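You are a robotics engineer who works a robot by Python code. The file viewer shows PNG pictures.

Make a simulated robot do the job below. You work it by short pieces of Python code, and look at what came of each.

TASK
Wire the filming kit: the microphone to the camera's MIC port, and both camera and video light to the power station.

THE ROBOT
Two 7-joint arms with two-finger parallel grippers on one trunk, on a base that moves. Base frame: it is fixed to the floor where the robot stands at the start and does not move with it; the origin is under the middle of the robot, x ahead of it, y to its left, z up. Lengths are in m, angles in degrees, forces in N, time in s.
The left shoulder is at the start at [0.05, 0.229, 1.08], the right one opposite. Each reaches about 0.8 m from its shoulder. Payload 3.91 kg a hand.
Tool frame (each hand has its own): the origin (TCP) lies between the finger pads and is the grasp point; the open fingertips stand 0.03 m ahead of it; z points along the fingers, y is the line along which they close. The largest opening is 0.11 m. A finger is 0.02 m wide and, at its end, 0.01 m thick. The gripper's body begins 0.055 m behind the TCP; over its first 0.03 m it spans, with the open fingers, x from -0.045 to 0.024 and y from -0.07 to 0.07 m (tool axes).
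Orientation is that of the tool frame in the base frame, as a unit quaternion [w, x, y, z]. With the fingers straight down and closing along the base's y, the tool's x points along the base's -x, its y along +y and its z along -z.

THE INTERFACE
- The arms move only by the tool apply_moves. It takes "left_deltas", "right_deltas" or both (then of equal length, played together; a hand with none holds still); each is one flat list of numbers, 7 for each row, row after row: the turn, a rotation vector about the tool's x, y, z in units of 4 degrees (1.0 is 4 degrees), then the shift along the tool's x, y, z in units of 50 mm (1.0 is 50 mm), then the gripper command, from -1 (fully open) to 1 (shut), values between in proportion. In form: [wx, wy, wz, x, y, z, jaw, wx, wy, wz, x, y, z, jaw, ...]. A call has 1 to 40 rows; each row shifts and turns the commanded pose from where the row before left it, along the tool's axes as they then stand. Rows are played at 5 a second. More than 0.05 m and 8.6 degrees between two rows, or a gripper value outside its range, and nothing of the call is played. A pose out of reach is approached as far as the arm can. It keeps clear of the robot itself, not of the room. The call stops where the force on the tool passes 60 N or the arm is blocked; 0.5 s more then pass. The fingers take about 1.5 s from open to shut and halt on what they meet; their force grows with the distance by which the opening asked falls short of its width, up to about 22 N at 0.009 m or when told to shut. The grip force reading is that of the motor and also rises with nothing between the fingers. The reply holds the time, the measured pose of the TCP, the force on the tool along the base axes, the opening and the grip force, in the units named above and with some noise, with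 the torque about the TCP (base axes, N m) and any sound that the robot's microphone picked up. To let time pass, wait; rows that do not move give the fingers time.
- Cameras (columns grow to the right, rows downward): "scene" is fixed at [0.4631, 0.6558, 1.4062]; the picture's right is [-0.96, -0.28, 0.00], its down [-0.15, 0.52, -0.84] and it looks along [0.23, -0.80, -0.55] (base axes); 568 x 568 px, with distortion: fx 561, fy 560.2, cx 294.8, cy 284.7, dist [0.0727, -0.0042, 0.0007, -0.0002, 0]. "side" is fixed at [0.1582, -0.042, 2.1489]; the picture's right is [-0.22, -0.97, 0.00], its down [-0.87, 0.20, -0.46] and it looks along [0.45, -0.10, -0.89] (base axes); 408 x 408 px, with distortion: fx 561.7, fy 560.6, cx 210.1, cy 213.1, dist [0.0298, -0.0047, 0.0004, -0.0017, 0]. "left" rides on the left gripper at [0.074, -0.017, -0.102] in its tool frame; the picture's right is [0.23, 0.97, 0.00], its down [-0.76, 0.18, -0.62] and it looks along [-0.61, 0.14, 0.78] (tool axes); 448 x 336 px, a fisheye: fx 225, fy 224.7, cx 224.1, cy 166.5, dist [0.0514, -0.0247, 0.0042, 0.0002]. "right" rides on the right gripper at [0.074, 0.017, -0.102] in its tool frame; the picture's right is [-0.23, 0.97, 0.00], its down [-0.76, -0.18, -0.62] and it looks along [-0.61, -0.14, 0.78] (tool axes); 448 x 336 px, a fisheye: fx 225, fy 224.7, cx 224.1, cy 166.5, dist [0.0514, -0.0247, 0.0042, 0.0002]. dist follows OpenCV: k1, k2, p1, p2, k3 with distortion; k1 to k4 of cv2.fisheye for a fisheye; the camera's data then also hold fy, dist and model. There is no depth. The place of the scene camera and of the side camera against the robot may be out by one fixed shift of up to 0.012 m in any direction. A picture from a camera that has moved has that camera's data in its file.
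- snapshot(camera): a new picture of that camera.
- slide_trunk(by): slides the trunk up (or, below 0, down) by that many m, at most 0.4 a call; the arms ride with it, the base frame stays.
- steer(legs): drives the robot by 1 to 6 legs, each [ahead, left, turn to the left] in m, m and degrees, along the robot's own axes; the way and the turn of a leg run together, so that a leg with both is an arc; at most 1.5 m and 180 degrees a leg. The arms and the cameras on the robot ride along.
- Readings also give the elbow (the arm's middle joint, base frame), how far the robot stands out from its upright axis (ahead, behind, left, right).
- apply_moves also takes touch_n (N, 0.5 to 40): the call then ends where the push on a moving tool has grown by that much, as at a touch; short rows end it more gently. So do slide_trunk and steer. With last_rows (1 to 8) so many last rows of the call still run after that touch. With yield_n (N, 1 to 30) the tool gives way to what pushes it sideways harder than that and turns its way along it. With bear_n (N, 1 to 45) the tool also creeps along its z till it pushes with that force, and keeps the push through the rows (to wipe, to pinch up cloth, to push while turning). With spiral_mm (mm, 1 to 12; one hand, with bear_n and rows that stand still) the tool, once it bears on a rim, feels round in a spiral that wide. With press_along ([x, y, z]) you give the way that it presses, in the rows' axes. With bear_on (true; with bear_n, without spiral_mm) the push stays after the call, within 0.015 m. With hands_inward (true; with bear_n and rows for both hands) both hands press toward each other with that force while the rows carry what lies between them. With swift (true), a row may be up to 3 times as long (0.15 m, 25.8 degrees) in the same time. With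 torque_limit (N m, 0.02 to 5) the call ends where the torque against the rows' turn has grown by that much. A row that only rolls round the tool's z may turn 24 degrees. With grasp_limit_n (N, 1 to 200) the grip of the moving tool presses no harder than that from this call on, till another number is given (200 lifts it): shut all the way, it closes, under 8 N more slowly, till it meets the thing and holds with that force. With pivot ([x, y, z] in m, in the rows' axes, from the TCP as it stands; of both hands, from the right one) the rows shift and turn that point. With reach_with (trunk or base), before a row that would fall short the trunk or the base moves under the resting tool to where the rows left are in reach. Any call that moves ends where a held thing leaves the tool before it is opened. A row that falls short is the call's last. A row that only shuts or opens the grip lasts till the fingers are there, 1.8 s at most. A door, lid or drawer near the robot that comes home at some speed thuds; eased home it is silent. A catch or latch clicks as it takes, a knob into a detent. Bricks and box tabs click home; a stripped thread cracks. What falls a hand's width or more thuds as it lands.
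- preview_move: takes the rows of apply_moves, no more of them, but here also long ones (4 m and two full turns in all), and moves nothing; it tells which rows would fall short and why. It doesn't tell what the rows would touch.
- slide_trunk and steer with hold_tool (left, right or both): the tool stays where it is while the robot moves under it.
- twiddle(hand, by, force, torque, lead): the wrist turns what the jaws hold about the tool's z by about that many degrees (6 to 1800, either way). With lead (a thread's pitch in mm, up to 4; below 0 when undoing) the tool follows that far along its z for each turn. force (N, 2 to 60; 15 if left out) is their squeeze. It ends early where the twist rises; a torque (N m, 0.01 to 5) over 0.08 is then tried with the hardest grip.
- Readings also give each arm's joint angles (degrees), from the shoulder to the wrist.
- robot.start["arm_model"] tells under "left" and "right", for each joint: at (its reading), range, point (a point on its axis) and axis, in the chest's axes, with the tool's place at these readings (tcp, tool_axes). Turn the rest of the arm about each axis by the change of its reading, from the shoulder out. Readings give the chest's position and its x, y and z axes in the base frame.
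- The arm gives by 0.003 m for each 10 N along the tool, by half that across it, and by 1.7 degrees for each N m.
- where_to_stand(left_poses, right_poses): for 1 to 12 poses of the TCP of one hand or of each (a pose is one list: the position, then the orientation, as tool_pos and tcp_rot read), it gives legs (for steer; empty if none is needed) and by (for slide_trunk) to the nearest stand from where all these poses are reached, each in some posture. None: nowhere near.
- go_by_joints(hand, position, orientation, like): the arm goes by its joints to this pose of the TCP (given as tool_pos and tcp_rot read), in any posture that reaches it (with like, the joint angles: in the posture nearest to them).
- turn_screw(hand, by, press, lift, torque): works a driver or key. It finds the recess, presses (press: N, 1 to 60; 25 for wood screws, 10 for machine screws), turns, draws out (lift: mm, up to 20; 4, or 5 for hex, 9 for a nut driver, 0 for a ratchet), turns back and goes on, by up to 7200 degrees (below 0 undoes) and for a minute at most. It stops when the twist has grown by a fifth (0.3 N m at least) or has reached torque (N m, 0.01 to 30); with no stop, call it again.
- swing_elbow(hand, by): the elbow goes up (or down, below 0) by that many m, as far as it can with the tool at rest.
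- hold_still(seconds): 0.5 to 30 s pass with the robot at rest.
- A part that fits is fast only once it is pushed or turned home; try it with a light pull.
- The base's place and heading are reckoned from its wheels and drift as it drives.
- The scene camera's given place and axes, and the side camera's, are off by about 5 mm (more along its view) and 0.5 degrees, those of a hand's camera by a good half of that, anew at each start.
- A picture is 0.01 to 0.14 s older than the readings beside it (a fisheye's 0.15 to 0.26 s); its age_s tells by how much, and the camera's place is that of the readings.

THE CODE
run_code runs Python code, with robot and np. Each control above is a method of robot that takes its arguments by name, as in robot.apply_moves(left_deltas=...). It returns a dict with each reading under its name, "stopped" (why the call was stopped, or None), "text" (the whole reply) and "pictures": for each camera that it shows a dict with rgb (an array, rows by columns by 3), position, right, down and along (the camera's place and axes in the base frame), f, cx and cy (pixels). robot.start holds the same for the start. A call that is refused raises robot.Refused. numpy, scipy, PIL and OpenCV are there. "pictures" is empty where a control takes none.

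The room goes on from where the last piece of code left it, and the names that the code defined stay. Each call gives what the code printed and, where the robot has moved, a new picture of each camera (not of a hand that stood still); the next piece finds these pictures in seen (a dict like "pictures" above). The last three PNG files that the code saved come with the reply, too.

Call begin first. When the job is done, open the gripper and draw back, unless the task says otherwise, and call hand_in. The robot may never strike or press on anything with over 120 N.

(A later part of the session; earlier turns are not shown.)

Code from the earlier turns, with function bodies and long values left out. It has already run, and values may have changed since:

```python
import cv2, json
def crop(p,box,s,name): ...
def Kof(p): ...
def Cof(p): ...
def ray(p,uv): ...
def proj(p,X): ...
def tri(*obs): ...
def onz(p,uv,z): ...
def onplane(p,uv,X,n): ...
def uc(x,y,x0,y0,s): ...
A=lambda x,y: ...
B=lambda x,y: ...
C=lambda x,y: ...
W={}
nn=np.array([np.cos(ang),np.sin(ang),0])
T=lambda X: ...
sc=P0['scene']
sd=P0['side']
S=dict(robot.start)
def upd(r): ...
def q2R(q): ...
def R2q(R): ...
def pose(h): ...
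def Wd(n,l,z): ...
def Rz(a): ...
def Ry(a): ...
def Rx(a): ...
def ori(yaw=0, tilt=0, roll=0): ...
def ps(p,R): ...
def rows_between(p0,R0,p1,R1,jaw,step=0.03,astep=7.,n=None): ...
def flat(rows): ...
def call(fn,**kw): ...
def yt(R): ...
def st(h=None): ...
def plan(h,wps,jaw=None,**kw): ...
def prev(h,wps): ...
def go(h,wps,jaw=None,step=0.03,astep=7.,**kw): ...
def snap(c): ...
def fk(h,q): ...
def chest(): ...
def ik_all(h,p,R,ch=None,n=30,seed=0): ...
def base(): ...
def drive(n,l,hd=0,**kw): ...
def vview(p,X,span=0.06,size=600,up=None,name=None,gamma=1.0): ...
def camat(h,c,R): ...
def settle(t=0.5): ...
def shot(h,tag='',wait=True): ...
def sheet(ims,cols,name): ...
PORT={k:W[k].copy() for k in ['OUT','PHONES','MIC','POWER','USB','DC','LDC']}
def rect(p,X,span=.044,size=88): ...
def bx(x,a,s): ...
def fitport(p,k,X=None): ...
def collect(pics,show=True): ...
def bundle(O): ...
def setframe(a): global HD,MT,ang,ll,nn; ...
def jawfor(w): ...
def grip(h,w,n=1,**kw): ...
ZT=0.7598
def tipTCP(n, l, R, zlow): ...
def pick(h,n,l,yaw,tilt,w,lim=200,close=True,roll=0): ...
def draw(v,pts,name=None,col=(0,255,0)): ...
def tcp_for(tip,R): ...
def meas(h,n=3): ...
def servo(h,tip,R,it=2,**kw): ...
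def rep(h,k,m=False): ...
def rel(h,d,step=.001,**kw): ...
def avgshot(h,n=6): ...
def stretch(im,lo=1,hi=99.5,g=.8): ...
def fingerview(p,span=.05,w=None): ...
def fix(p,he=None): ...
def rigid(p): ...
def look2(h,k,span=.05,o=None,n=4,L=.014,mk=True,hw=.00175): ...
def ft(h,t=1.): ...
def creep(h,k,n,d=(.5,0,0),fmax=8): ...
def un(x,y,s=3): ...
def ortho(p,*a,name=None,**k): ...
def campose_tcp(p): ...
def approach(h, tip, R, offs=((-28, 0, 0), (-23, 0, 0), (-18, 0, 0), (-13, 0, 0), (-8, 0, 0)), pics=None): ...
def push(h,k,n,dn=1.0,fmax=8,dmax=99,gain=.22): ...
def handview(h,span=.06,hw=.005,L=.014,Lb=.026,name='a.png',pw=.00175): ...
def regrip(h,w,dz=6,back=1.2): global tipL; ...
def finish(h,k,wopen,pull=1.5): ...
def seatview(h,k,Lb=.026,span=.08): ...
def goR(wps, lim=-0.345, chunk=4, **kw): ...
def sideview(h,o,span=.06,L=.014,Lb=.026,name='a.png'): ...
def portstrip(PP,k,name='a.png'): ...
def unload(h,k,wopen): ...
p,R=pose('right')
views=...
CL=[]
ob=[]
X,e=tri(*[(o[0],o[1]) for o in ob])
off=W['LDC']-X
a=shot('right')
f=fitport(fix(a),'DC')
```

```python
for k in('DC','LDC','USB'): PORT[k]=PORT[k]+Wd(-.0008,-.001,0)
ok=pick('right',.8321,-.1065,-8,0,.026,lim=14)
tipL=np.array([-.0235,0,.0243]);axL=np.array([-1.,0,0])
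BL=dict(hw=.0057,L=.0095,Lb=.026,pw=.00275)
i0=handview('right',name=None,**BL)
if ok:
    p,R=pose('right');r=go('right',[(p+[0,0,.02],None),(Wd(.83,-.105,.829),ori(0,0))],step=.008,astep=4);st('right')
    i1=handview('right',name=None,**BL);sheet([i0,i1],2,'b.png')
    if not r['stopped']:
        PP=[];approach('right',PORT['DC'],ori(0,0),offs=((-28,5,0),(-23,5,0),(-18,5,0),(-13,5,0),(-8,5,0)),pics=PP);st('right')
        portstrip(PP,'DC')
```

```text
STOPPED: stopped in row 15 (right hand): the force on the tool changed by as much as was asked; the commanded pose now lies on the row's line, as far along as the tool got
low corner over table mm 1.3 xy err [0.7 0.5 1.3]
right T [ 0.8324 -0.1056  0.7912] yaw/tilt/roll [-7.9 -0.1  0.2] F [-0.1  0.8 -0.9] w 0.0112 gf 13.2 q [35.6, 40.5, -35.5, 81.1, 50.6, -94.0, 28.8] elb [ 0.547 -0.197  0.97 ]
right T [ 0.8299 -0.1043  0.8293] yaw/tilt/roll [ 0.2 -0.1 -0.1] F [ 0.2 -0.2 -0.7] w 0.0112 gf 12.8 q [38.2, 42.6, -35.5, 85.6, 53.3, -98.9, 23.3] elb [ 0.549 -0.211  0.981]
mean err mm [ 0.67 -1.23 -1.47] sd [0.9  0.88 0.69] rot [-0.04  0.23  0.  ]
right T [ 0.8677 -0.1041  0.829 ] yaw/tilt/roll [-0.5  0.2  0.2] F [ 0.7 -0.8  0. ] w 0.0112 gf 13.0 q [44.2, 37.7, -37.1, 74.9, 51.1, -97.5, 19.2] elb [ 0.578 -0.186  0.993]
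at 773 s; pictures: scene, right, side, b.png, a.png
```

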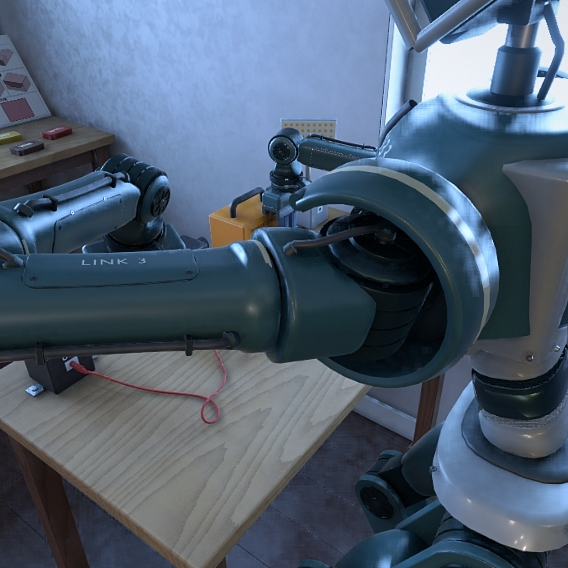

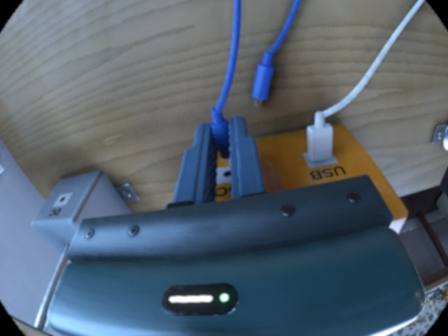

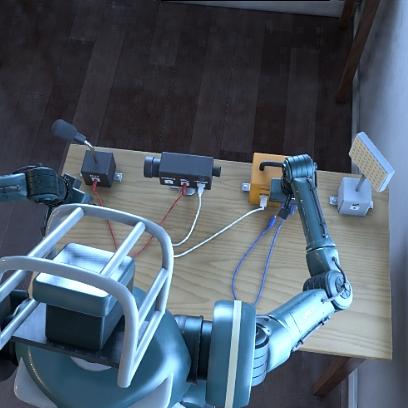

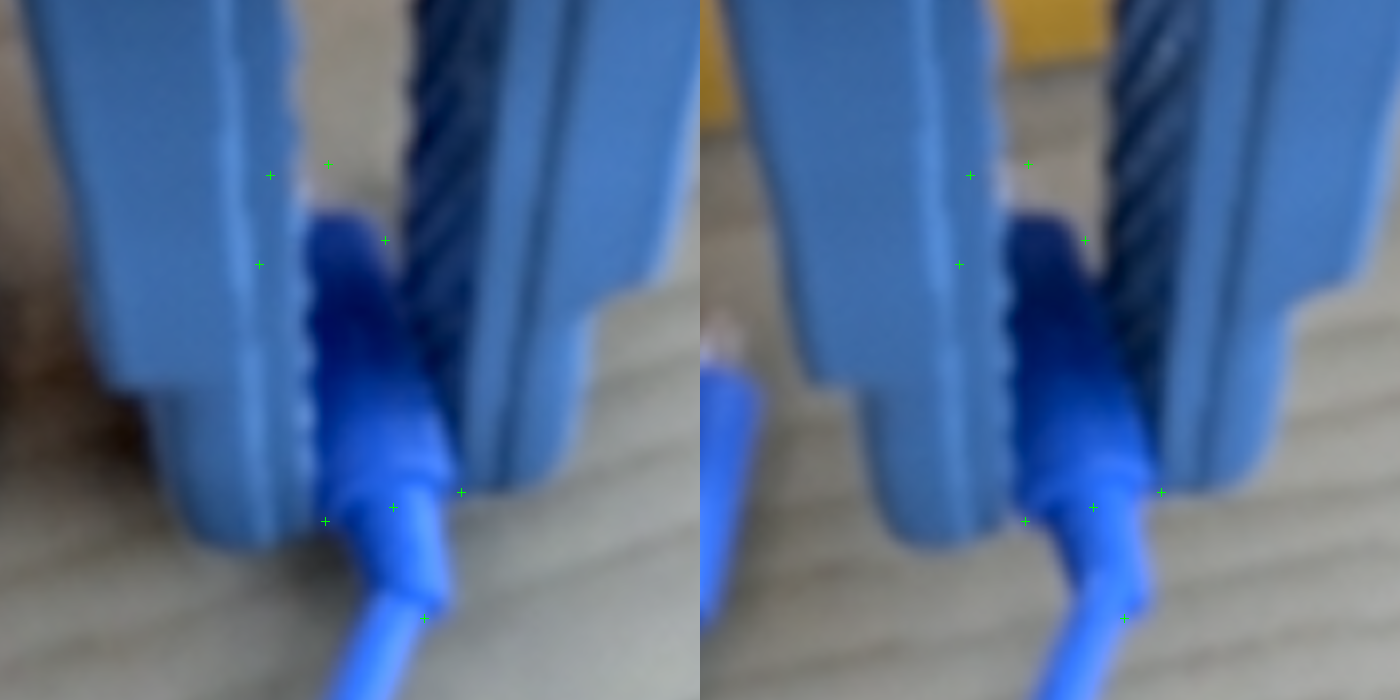

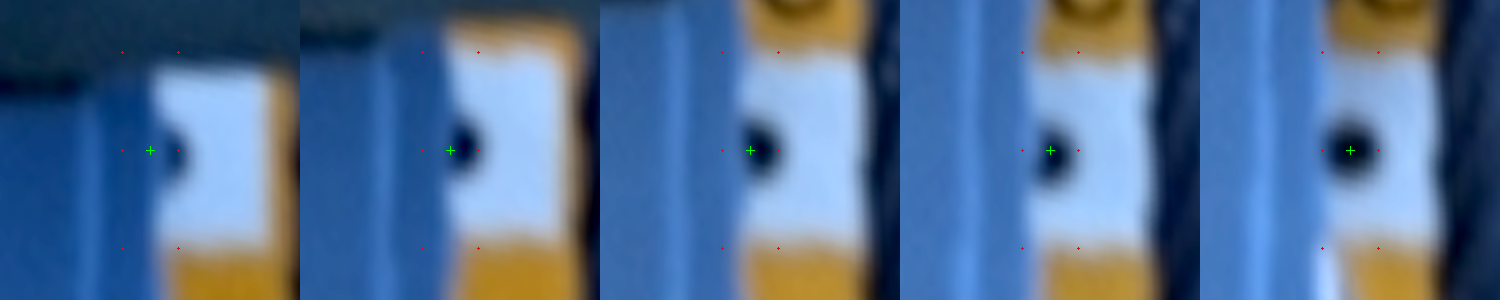

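```python
rel('right',(4.5,-5.7,-.2),step=.002);print(ft('right'))
i0=handview('right',name=None,span=.05,**BL)
creep('right','DC',7,d=(1.0,0,0),fmax=2.3)
i1=handview('right',name=None,span=.05,**BL);sheet([i0,i1],2,'b.png')
```

```text
(array([-0.4183, -0.5874, -0.5   ]), array([-0.028 , -0.0107,  0.04  ]))
0 [-3.2 -0.2 -0.2] F [-0.3  0.2 -0.3] Q [ 0.02  0.03 -0.01] 0.0112 []
1 [-1.2 -0.4 -0.8] F [-0.1  0.2  0.4] Q [ 0.02 -0.03 -0.02] 0.0112 []
2 [-0.6  0.8 -0.8] F [0.2 0.3 0.2] Q [ 0.04 -0.    0.03] 0.0112 []
3 [0.5 0.4 0.7] F [-2.8  0.4 -0.1] Q [0.03 0.07 0.05] 0.0112 []
at 782 s; pictures: scene, right, side, b.png
```

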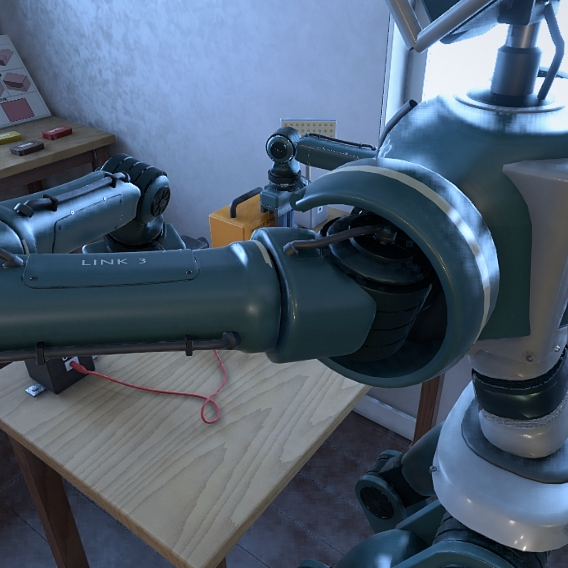

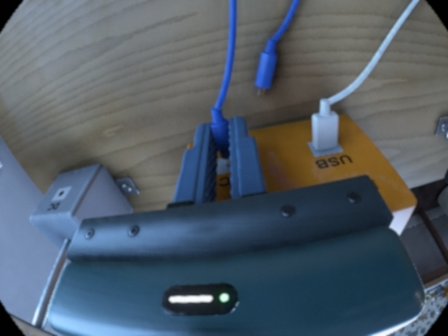

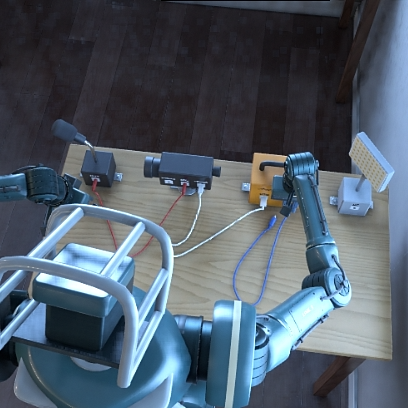

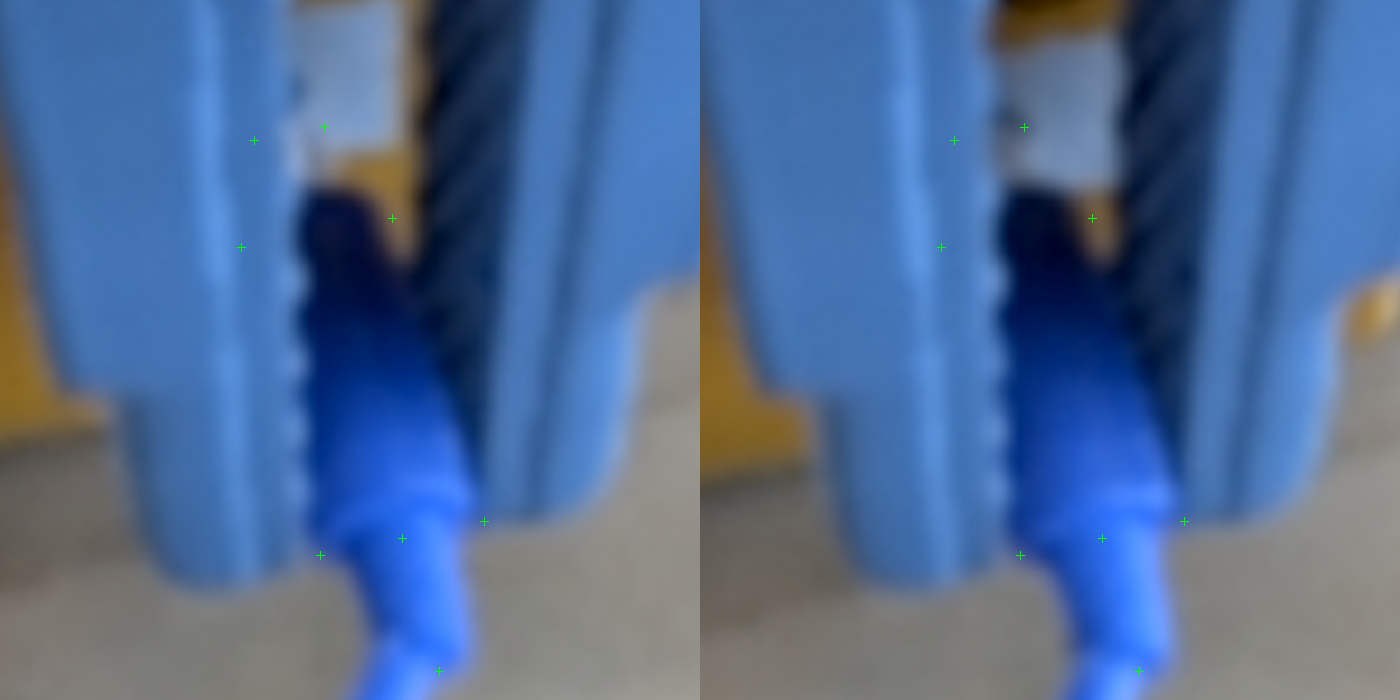

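```python
push('right','DC',6,dn=.9,fmax=7,dmax=3.5)
i2=handview('right',name=None,span=.05,**BL);sheet([i1,i2],2,'b.png')
```

```text
0 [0.5 0.5 0.7] F [-1.7  1.2 -0.1] Q [-0.01  0.06  0.03] 0.0112 []
1 [ 1.7  1.  -1. ] F [-3.8  0.1  0.8] Q [0.05 0.07 0.04] 0.0112 []
2 [ 1.7  1.  -1. ] F [-3.1  1.9 -1.2] Q [0.03 0.08 0.05] 0.0112 []
3 [ 1.6  0.5 -1.5] F [-5.7 -0.5  0.2] Q [0.05 0.07 0.02] 0.0112 []
4 [ 1.8  0.8 -0.3] F [-5.5  3.2  0.4] Q [0.04 0.07 0.05] 0.0112 []
5 [ 2.2  0.7 -0.2] F [-7.5  0.3  0.6] Q [0.03 0.15 0.04] 0.0112 []
at 790 s; pictures: scene, side, b.png
```

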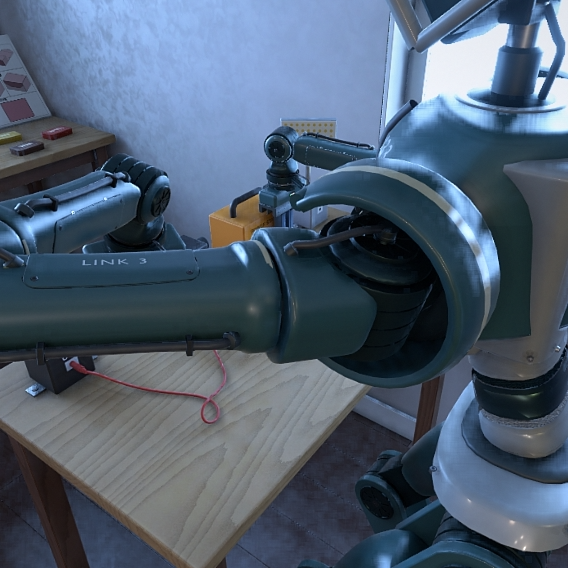

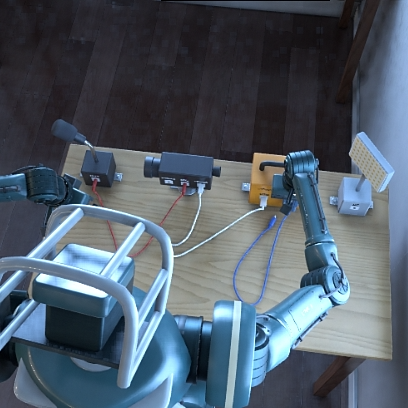

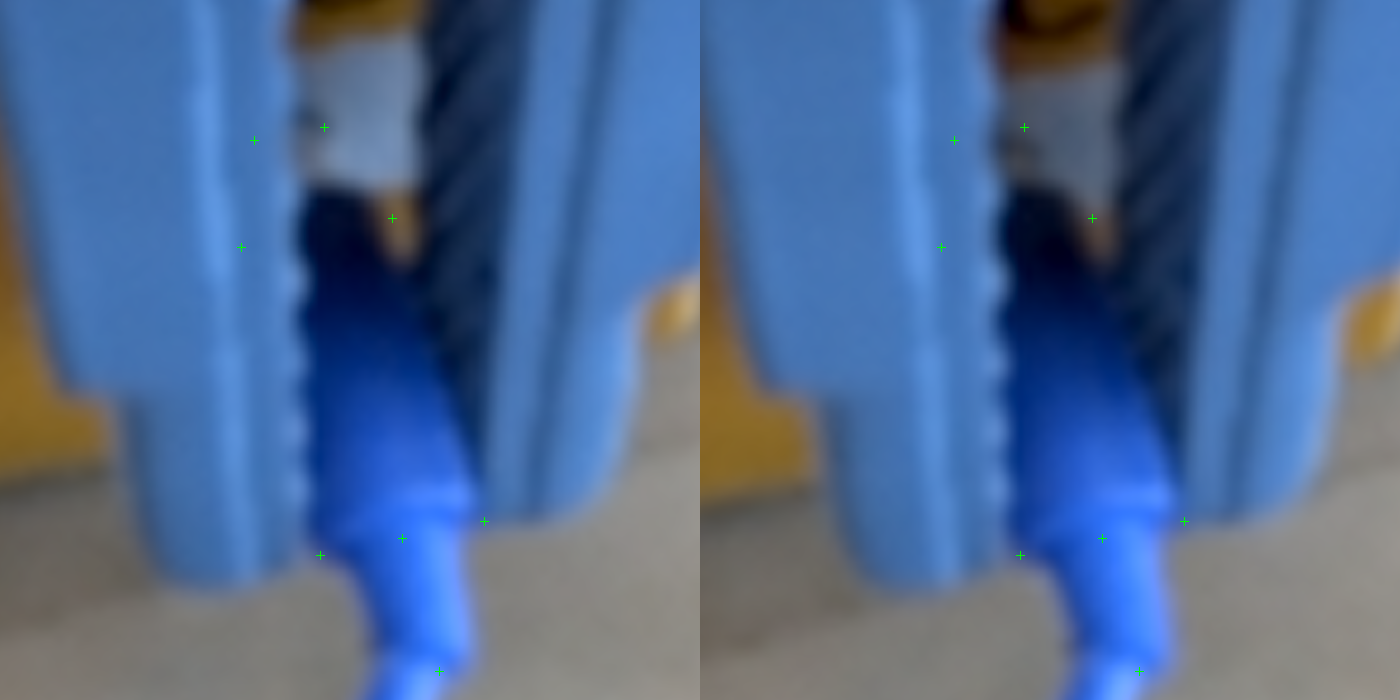

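```python
push('right','DC',10,dn=1.0,fmax=12.2,dmax=9.3)
i3=handview('right',name=None,span=.05,**BL);sheet([i2,i3],2,'b.png')
```

```text
0 [ 3.2  0.5 -0.9] F [-8.3  1.3  0.8] Q [0.03 0.17 0.05] 0.0112 []
1 [ 3.4  0.8 -0.8] F [-10.2  -0.7   0. ] Q [-0.01  0.2  -0.01] 0.0112 []
2 [ 4.1 -0.  -0.4] F [-12.    0.6   0.3] Q [0.03 0.24 0.02] 0.0112 []
3 [ 6.9  0.4 -1.1] F [-8.9  1.7 -0.4] Q [0.   0.22 0.03] 0.0112 []
4 [ 6.9  0.5 -0.6] F [-9.5 -1.9  1.2] Q [-0.02  0.16 -0.02] 0.0112 ['heard: snap']
5 [ 8.4  0.6 -0.5] F [-9.1  0.4  1.9] Q [-0.01  0.2  -0.01] 0.0112 []
6 [ 8.6  0.6 -0.5] F [-10.8  -0.8   0. ] Q [-0.01  0.28  0.01] 0.0112 []
7 [ 7.7 -0.5 -0.2] F [-13.1  -1.    1.8] Q [-0.04  0.34  0.02] 0.0112 []
at 802 s; pictures: scene, right, side, b.png
```

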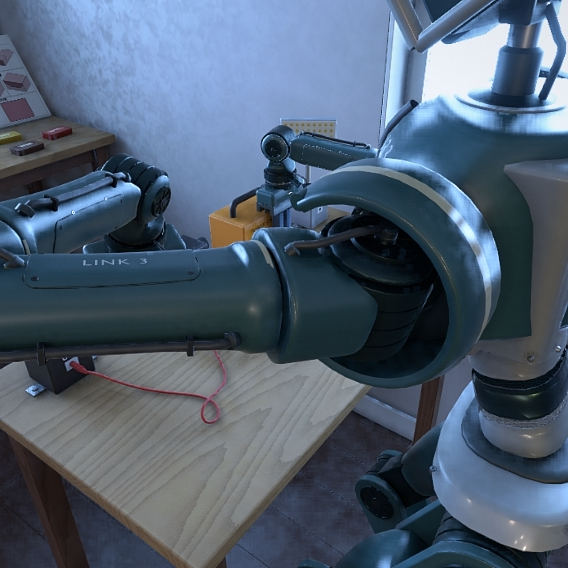

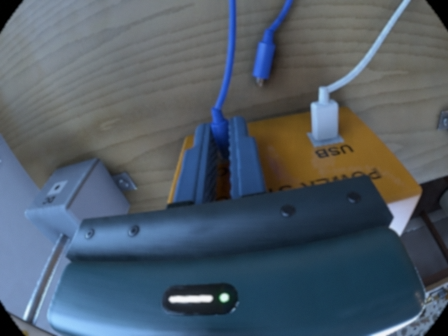

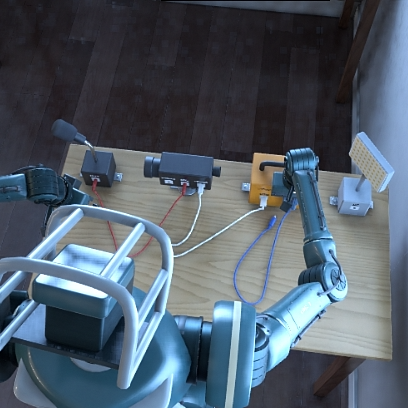

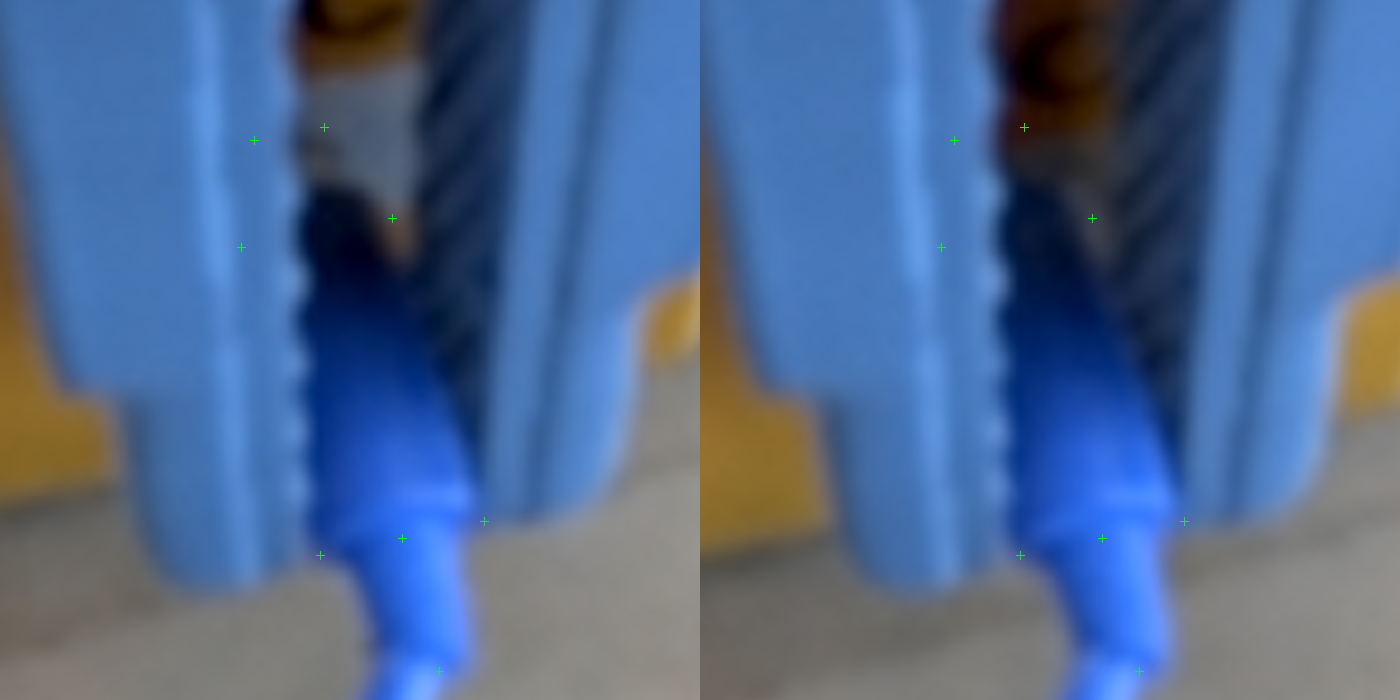

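```python
unload('right','DC',.024)
p,R=pose('right');bf=p+R@np.array([-.015,0,.0243])
R2=ori(0,27);gp=bf-nn*.017;p2=gp-R2@np.array([0,0,.019])
go('right',[(p2+Wd(-.001,0,0),R2)],step=.004,astep=3,touch_n=3);settle();st('right')
axL=R2.T@nn;tipL=np.array([0,0,.019])+axL*(.017+.0095)
i0=handview('right',name=None,span=.06,**BL);sheet([i0],1,'b.png');rep('right','DC')
```

```text
0 [ 7.7 -0.5 -0.3] F [-10.1   0.2   0. ] Q [0.   0.28 0.01] 0.0112 []
0 [ 7.7 -0.5 -0.3] F [-4.2  0.7 -1.9] Q [0.03 0.23 0.01] 0.0112 []
0 [ 7.7 -0.4 -0.2] F [-4.  -0.8 -2. ] Q [-0.03  0.13 -0.02] 0.0112 []
0 [ 7.7 -0.4 -0.2] F [-1.1 -2.1 -0.2] Q [-0.07  0.07 -0.03] 0.0112 []
right T [ 0.873  -0.1056  0.8205] yaw/tilt/roll [ 0.1 27.3  0.2] F [ 1.5 -0.2 -0.5] w 0.024 gf 0.1 q [27.2, 46.1, -31.2, 94.3, 40.3, -71.3, 26.8] elb [ 0.508 -0.223  0.971]
tip-port [ 8.5  3.5 -0.3] F [ 1.5 -0.2 -0.5] tq [ 0.01 -0.02 -0.03] ori [ 0.1 27.3  0.2] w 0.024 []
at 811 s; pictures: scene, right, side, b.png
```

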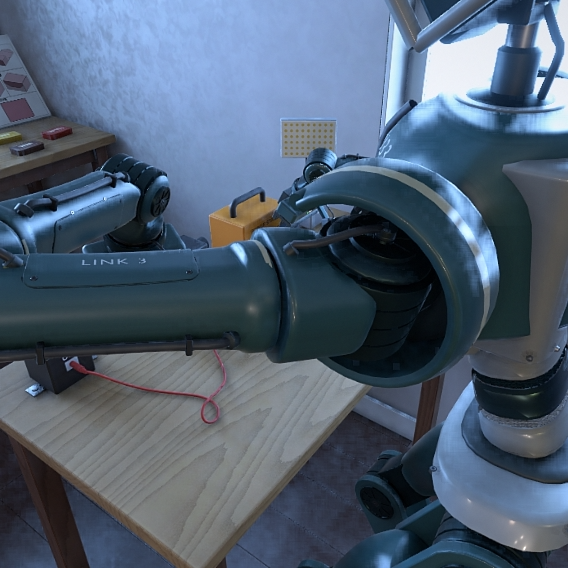

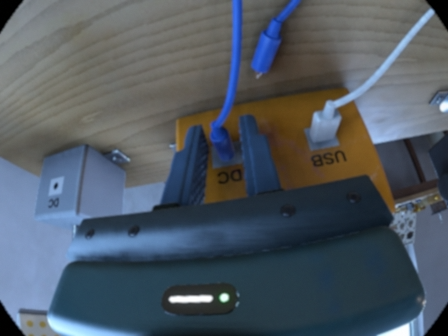

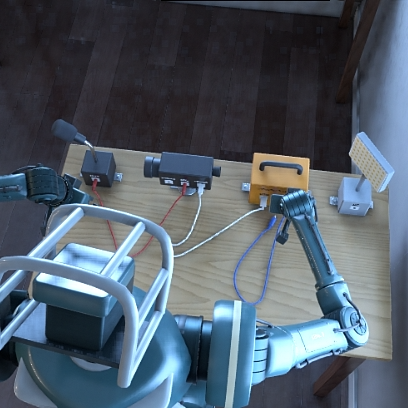

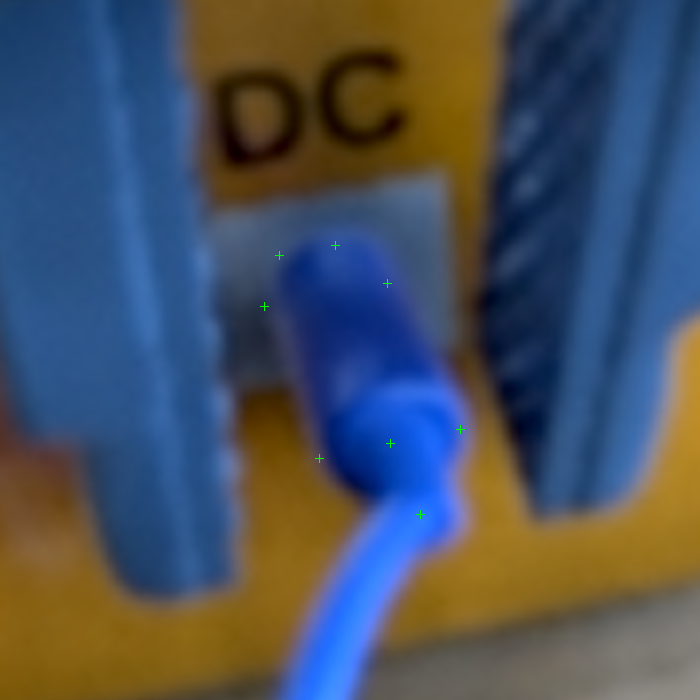

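```python
rel('right',(0,-1.4,0));grip('right',0,grasp_limit_n=200);print(ft('right'),S['right_grip_width'],S['right_gripper_force'])
push('right','DC',2,dn=0)
i0=handview('right',name=None,span=.06,**BL);sDC=rigid(avgshot('right'))
for i in range(18):
    d,F=push('right','DC',1,dn=-1.2,fmax=99)
    if d[0]<-2.5 or F[0]>17: break
i1=handview('right',name=None,span=.06,**BL);sheet([i0,i1],2,'b.png')
```

```text
(array([-0.071 ,  2.4341, -0.2   ]), array([0.0547, 0.053 , 0.09  ])) 0.0108 22.4
0 [ 8.6  1.2 -0.4] F [ 0.2  0.2 -0.3] Q [0.05 0.03 0.01] 0.0108 []
1 [ 8.6  1.2 -0.5] F [-0.1 -0.3 -0.4] Q [0.03 0.04 0.01] 0.0108 []
0 [ 8.6  1.  -0.4] F [ 3.4  0.1 -0.4] Q [ 0.01 -0.05 -0.02] 0.0108 []
0 [ 8.7  1.1 -0.3] F [ 7.1 -0.1  0.2] Q [-0.02 -0.08  0.01] 0.0108 []
0 [ 8.4  1.1 -0.4] F [9.7 1.  0.8] Q [ 0.04 -0.1   0.01] 0.0108 []
0 [7.  1.  0.4] F [8.5 1.4 0.3] Q [ 0.03 -0.04  0.01] 0.0108 []
0 [6.3 0.4 0.5] F [ 9.1 -0.7 -0.6] Q [-0.03 -0.03  0.  ] 0.0108 []
0 [-0.4  0.6  0.1] F [-3.  -1.5 -2.2] Q [ 0.01  0.15 -0.01] 0.0108 ['heard: pop']
0 [-0.4  0.4  0.1] F [-0.8  0.1  0.4] Q [ 0.03  0.15 -0.01] 0.0108 []
0 [-1.7  0.3 -0.5] F [ 0.5 -0.1 -0.2] Q [-0.03  0.02  0.  ] 0.0108 []
0 [-2.   0.2 -0.8] F [1.1 0.5 0.2] Q [ 0.02 -0.03 -0.01] 0.0108 []
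0 [-2.8  0.5 -0.7] F [ 0.8 -0.6  0.2] Q [ 0.02 -0.   -0.02] 0.0108 []
at 833 s; pictures: scene, right, side, b.png
```

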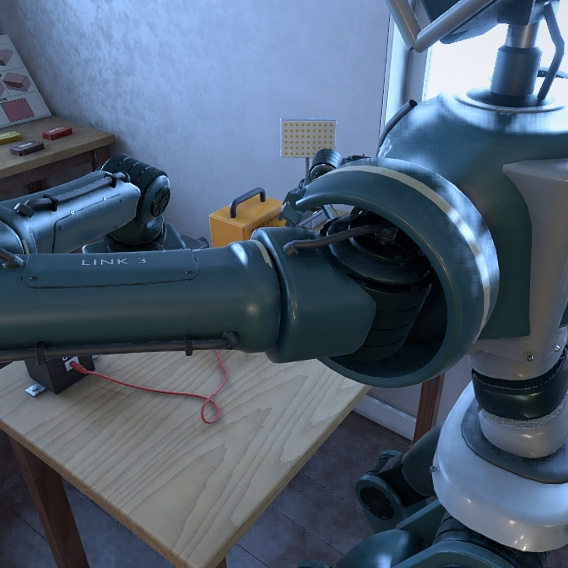

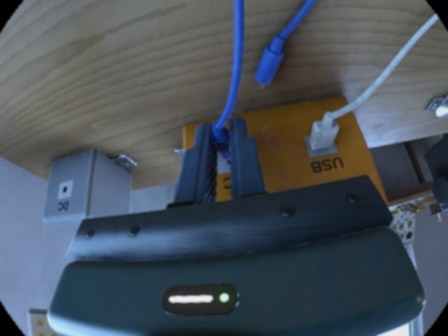

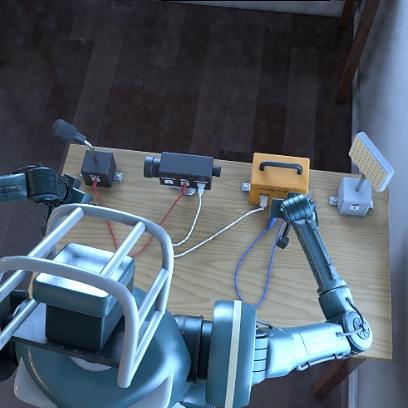

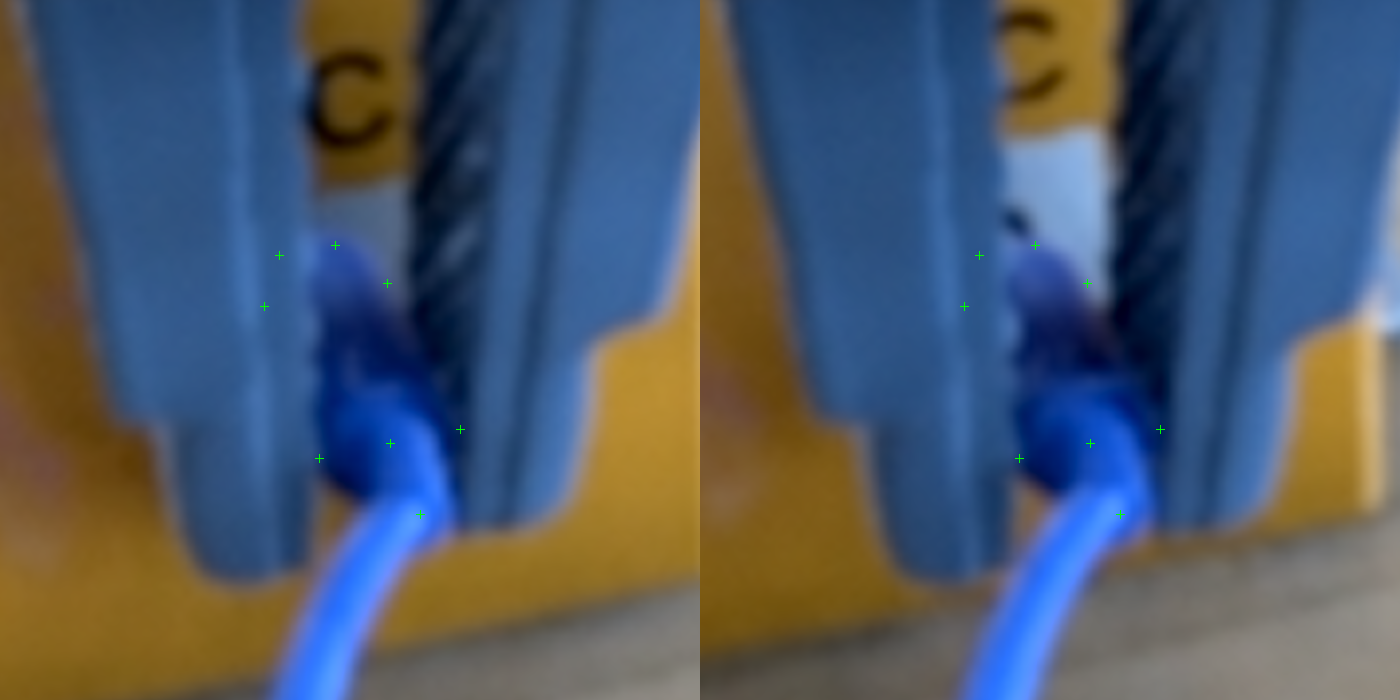

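```python
p,R=pose('right');R2=ori(0,27)
wp=[(p+Wd(-.03,0,0),R2),(PORT['LDC']+Wd(-.035,.005,0)-R2@tipL,R2)];print(prev('right',wp))
r=goR(wp,step=.012,touch_n=5);st('right')
if not r['stopped']:
    PP=[];approach('right',PORT['LDC'],R2,offs=((-28,5,0),(-23,5,0),(-18,5,0),(-13,5,0),(-8,5,0)),pics=PP);st('right')
    portstrip(PP,'LDC')
    crop(snap('side'),(310,110,408,260),6,'b.png');crop(snap('scene'),(260,100,400,240),6,'c.png')
```

```text
every row is in reach
min elbow l -0.288
right T [ 0.8289 -0.2807  0.8203] yaw/tilt/roll [ 0.2 26.9 -0. ] F [-0.2  0.3  0.2] w 0.0108 gf 21.6 q [14.2, 65.4, -20.7, 84.9, 64.0, -56.4, 5.7] elb [ 0.444 -0.288  1.035]
mean err mm [-1.02  0.47 -0.4 ] sd [0.78 0.53 0.82] rot [-0.08 -0.07 -0.38]
right T [ 0.8557 -0.2785  0.8195] yaw/tilt/roll [ 0.2 27.  -0. ] F [-0.2 -0.2 -0.4] w 0.0108 gf 22.7 q [21.9, 60.2, -23.1, 78.6, 61.6, -59.3, 2.5] elb [ 0.47  -0.273  1.016]
at 850 s; pictures: scene, right, side, a.png, b.png, c.png
```

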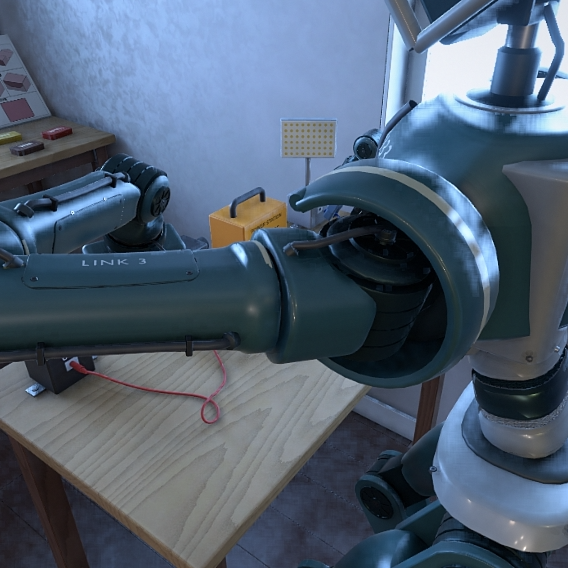

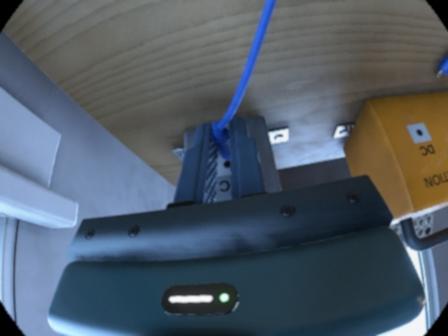

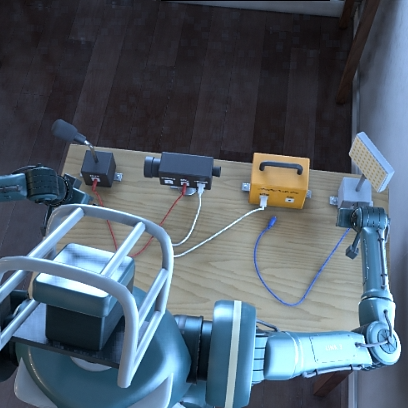

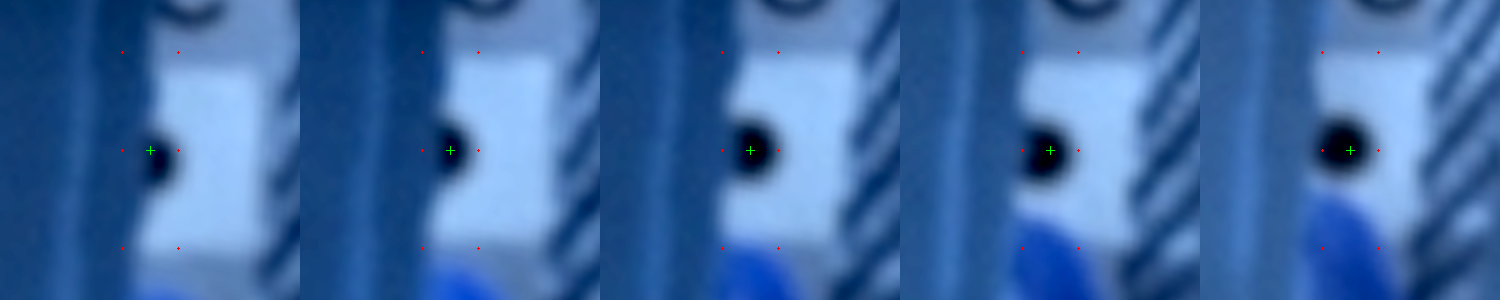

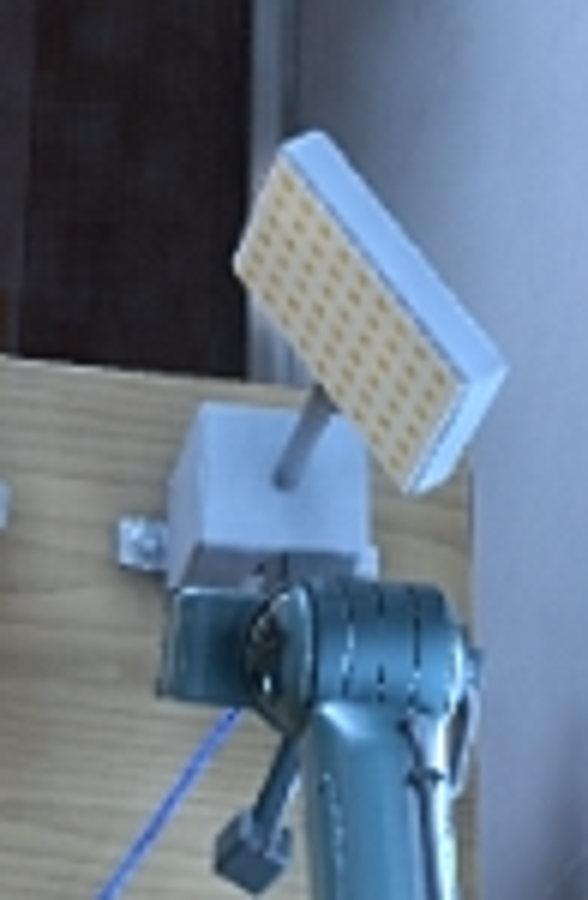

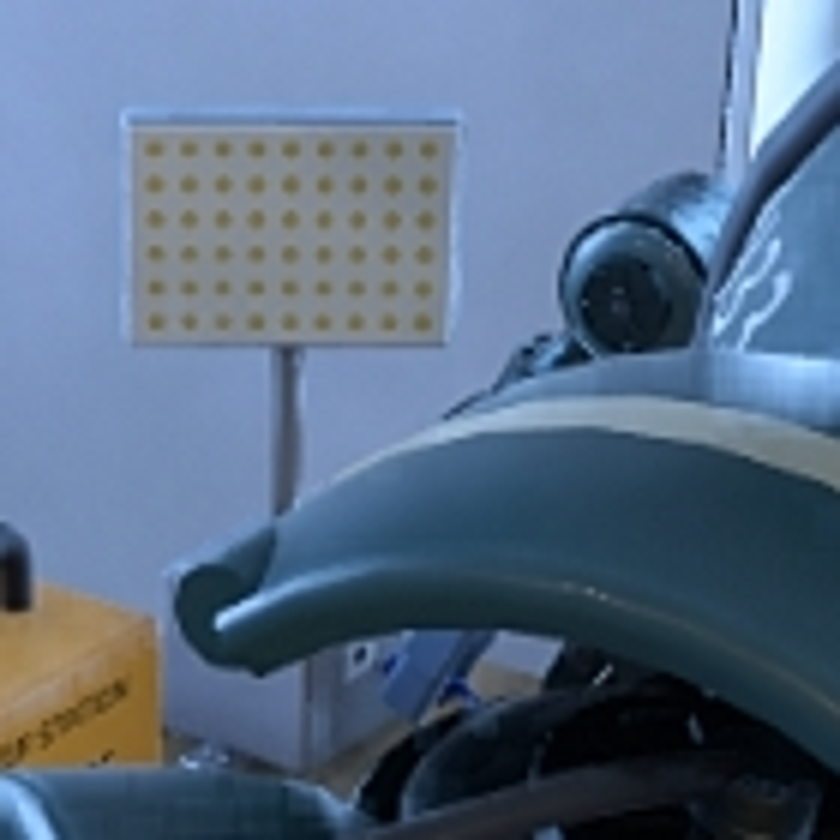

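```python
rel('right',(5,-5,-.2),step=.002);print(ft('right'))
i2=handview('right',name=None,span=.06,**BL);sheet([i1,i2],2,'a.png')
creep('right','LDC',7,d=(1.0,0,0),fmax=2.3)
i3=handview('right',name=None,span=.06,**BL);sheet([i3],1,'b.png')
```

```text
(array([ 0.6542,  0.2491, -0.1   ]), array([ 0.0036, -0.0093, -0.01  ]))
0 [-1.3 -0.4 -0.5] F [ 0.2 -0.2  0.4] Q [0.02 0.02 0.01] 0.0108 []
1 [-0.1 -0.5 -0.8] F [1.2 0.1 0.3] Q [-0.01 -0.    0.01] 0.0108 []
2 [ 0.4  1.3 -0.6] F [ 0.2  1.6 -0.4] Q [ 0.02 -0.    0.05] 0.0108 []
3 [ 0.4  1.3 -0.6] F [-0.   1.5  0.3] Q [0.02 0.02 0.05] 0.0108 []
4 [ 1.3  0.  -1.1] F [-2.4  1.   0. ] Q [0.02 0.02 0.  ] 0.0108 []
at 860 s; pictures: scene, right, side, a.png, b.png
```

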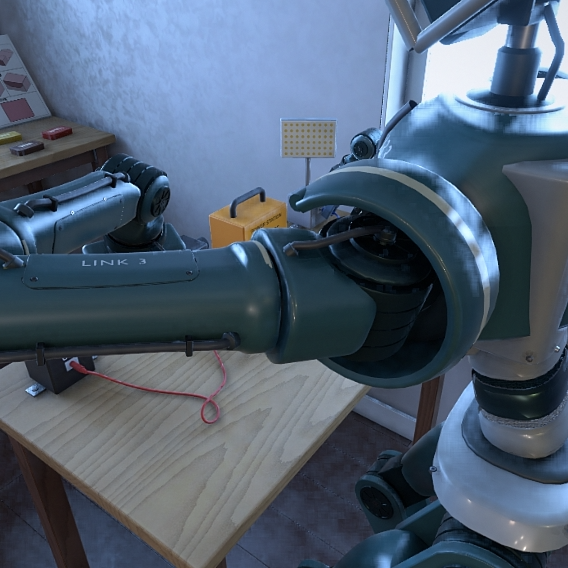

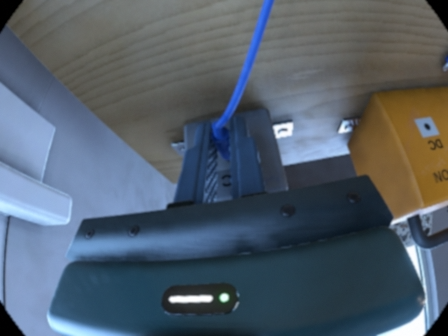

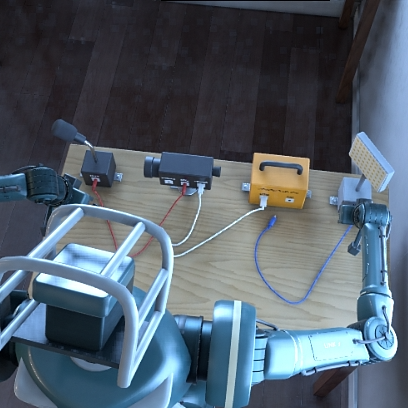

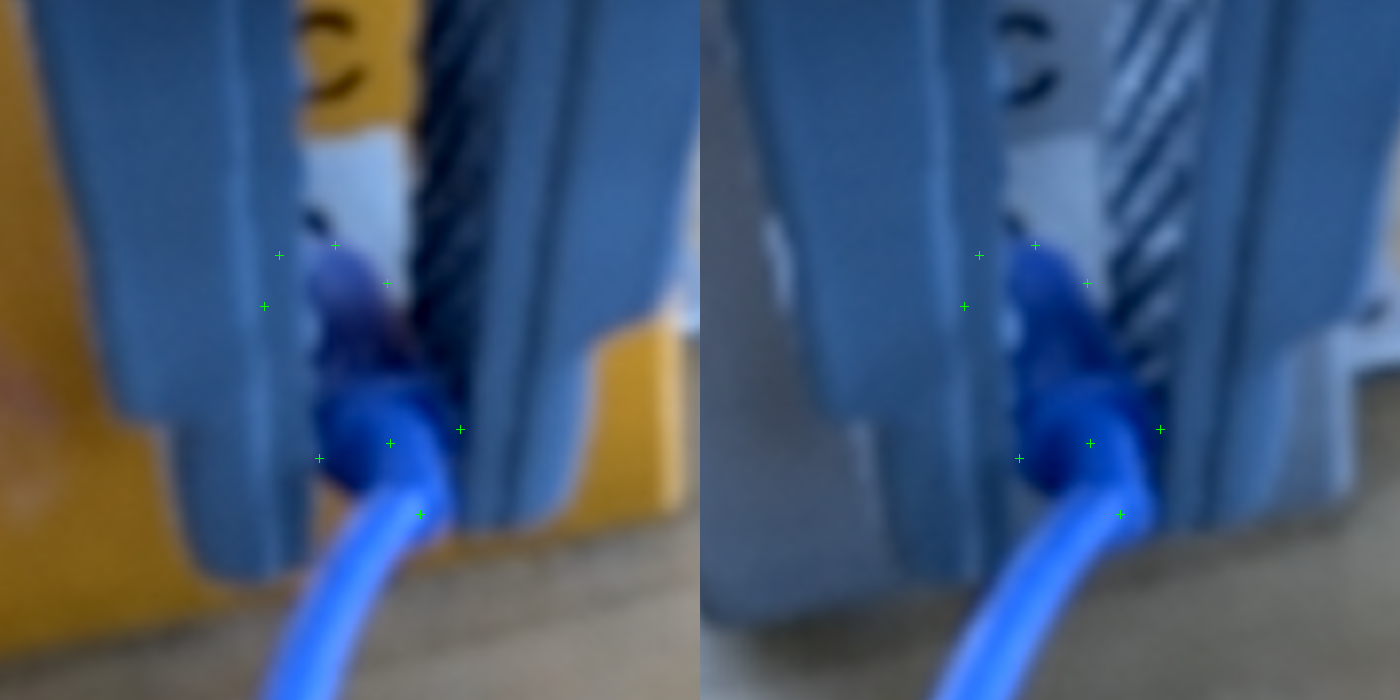

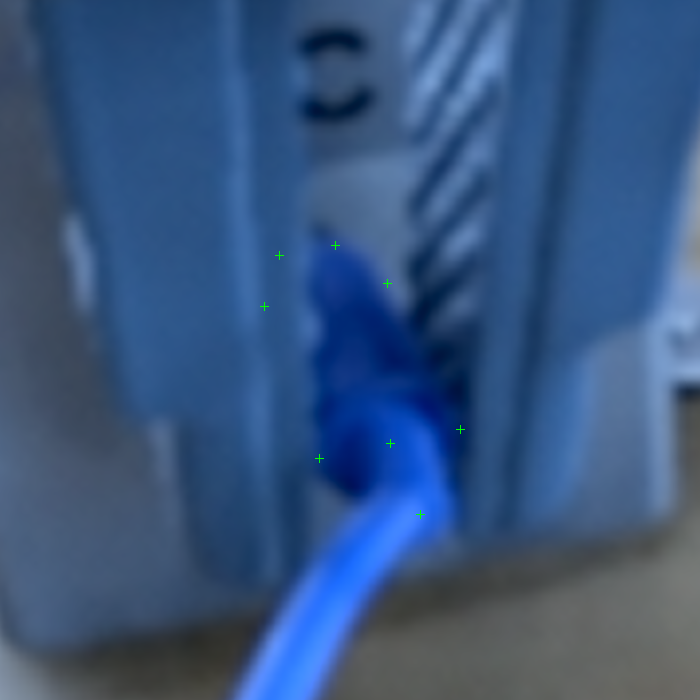

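```python
push('right','LDC',16,dn=1.15,fmax=15)
i4=handview('right',name=None,span=.06,**BL);sheet([i0,i4],2,'b.png')
```

```text
0 [ 1.2  1.2 -0.1] F [-2.6  0.7 -0.7] Q [0.08 0.04 0.  ] 0.0108 []
1 [ 1.7  1.1 -0.2] F [-4.   0.8  0.1] Q [-0.    0.06  0.04] 0.0108 []
2 [3.1 1.8 0.2] F [-4.1  0.5 -0.5] Q [0.01 0.07 0.01] 0.0108 []
3 [ 4.8 -0.6 -0.7] F [-6.   1.6 -0.8] Q [-0.    0.09  0.03] 0.0108 []
4 [ 5.2 -0.7 -0.8] F [-7.2 -0.1 -0.1] Q [ 0.    0.13 -0.01] 0.0108 []
5 [ 3.8  0.5 -0.6] F [-8.8  1.4  1.4] Q [0.02 0.07 0.07] 0.0108 []
6 [ 5.4  0.5 -0.7] F [-10.1   1.6   1. ] Q [-0.    0.17  0.04] 0.0108 []
7 [ 5.9  0.6 -0.6] F [-12.3  -0.5   1.4] Q [0.   0.18 0.  ] 0.0108 []
8 [ 9.1  0.1 -0.4] F [-9.1  0.8  0.3] Q [-0.01  0.15  0.04] 0.0108 []
9 [8.8 1.4 0.1] F [-9.8  0.4 -0.1] Q [0.04 0.2  0.  ] 0.0108 ['heard: snap']
10 [10.1  1.5 -0.2] F [-9.7 -1.5 -0.1] Q [-0.02  0.16 -0.04] 0.0108 []
11 [10.2  1.5 -0.2] F [-11.8  -0.2  -0.3] Q [-0.02  0.14 -0.02] 0.0108 []
12 [10.2  1.5 -0.2] F [-15.5   1.1   0.3] Q [0.04 0.22 0.01] 0.0108 []
at 879 s; pictures: scene, right, side, b.png
```

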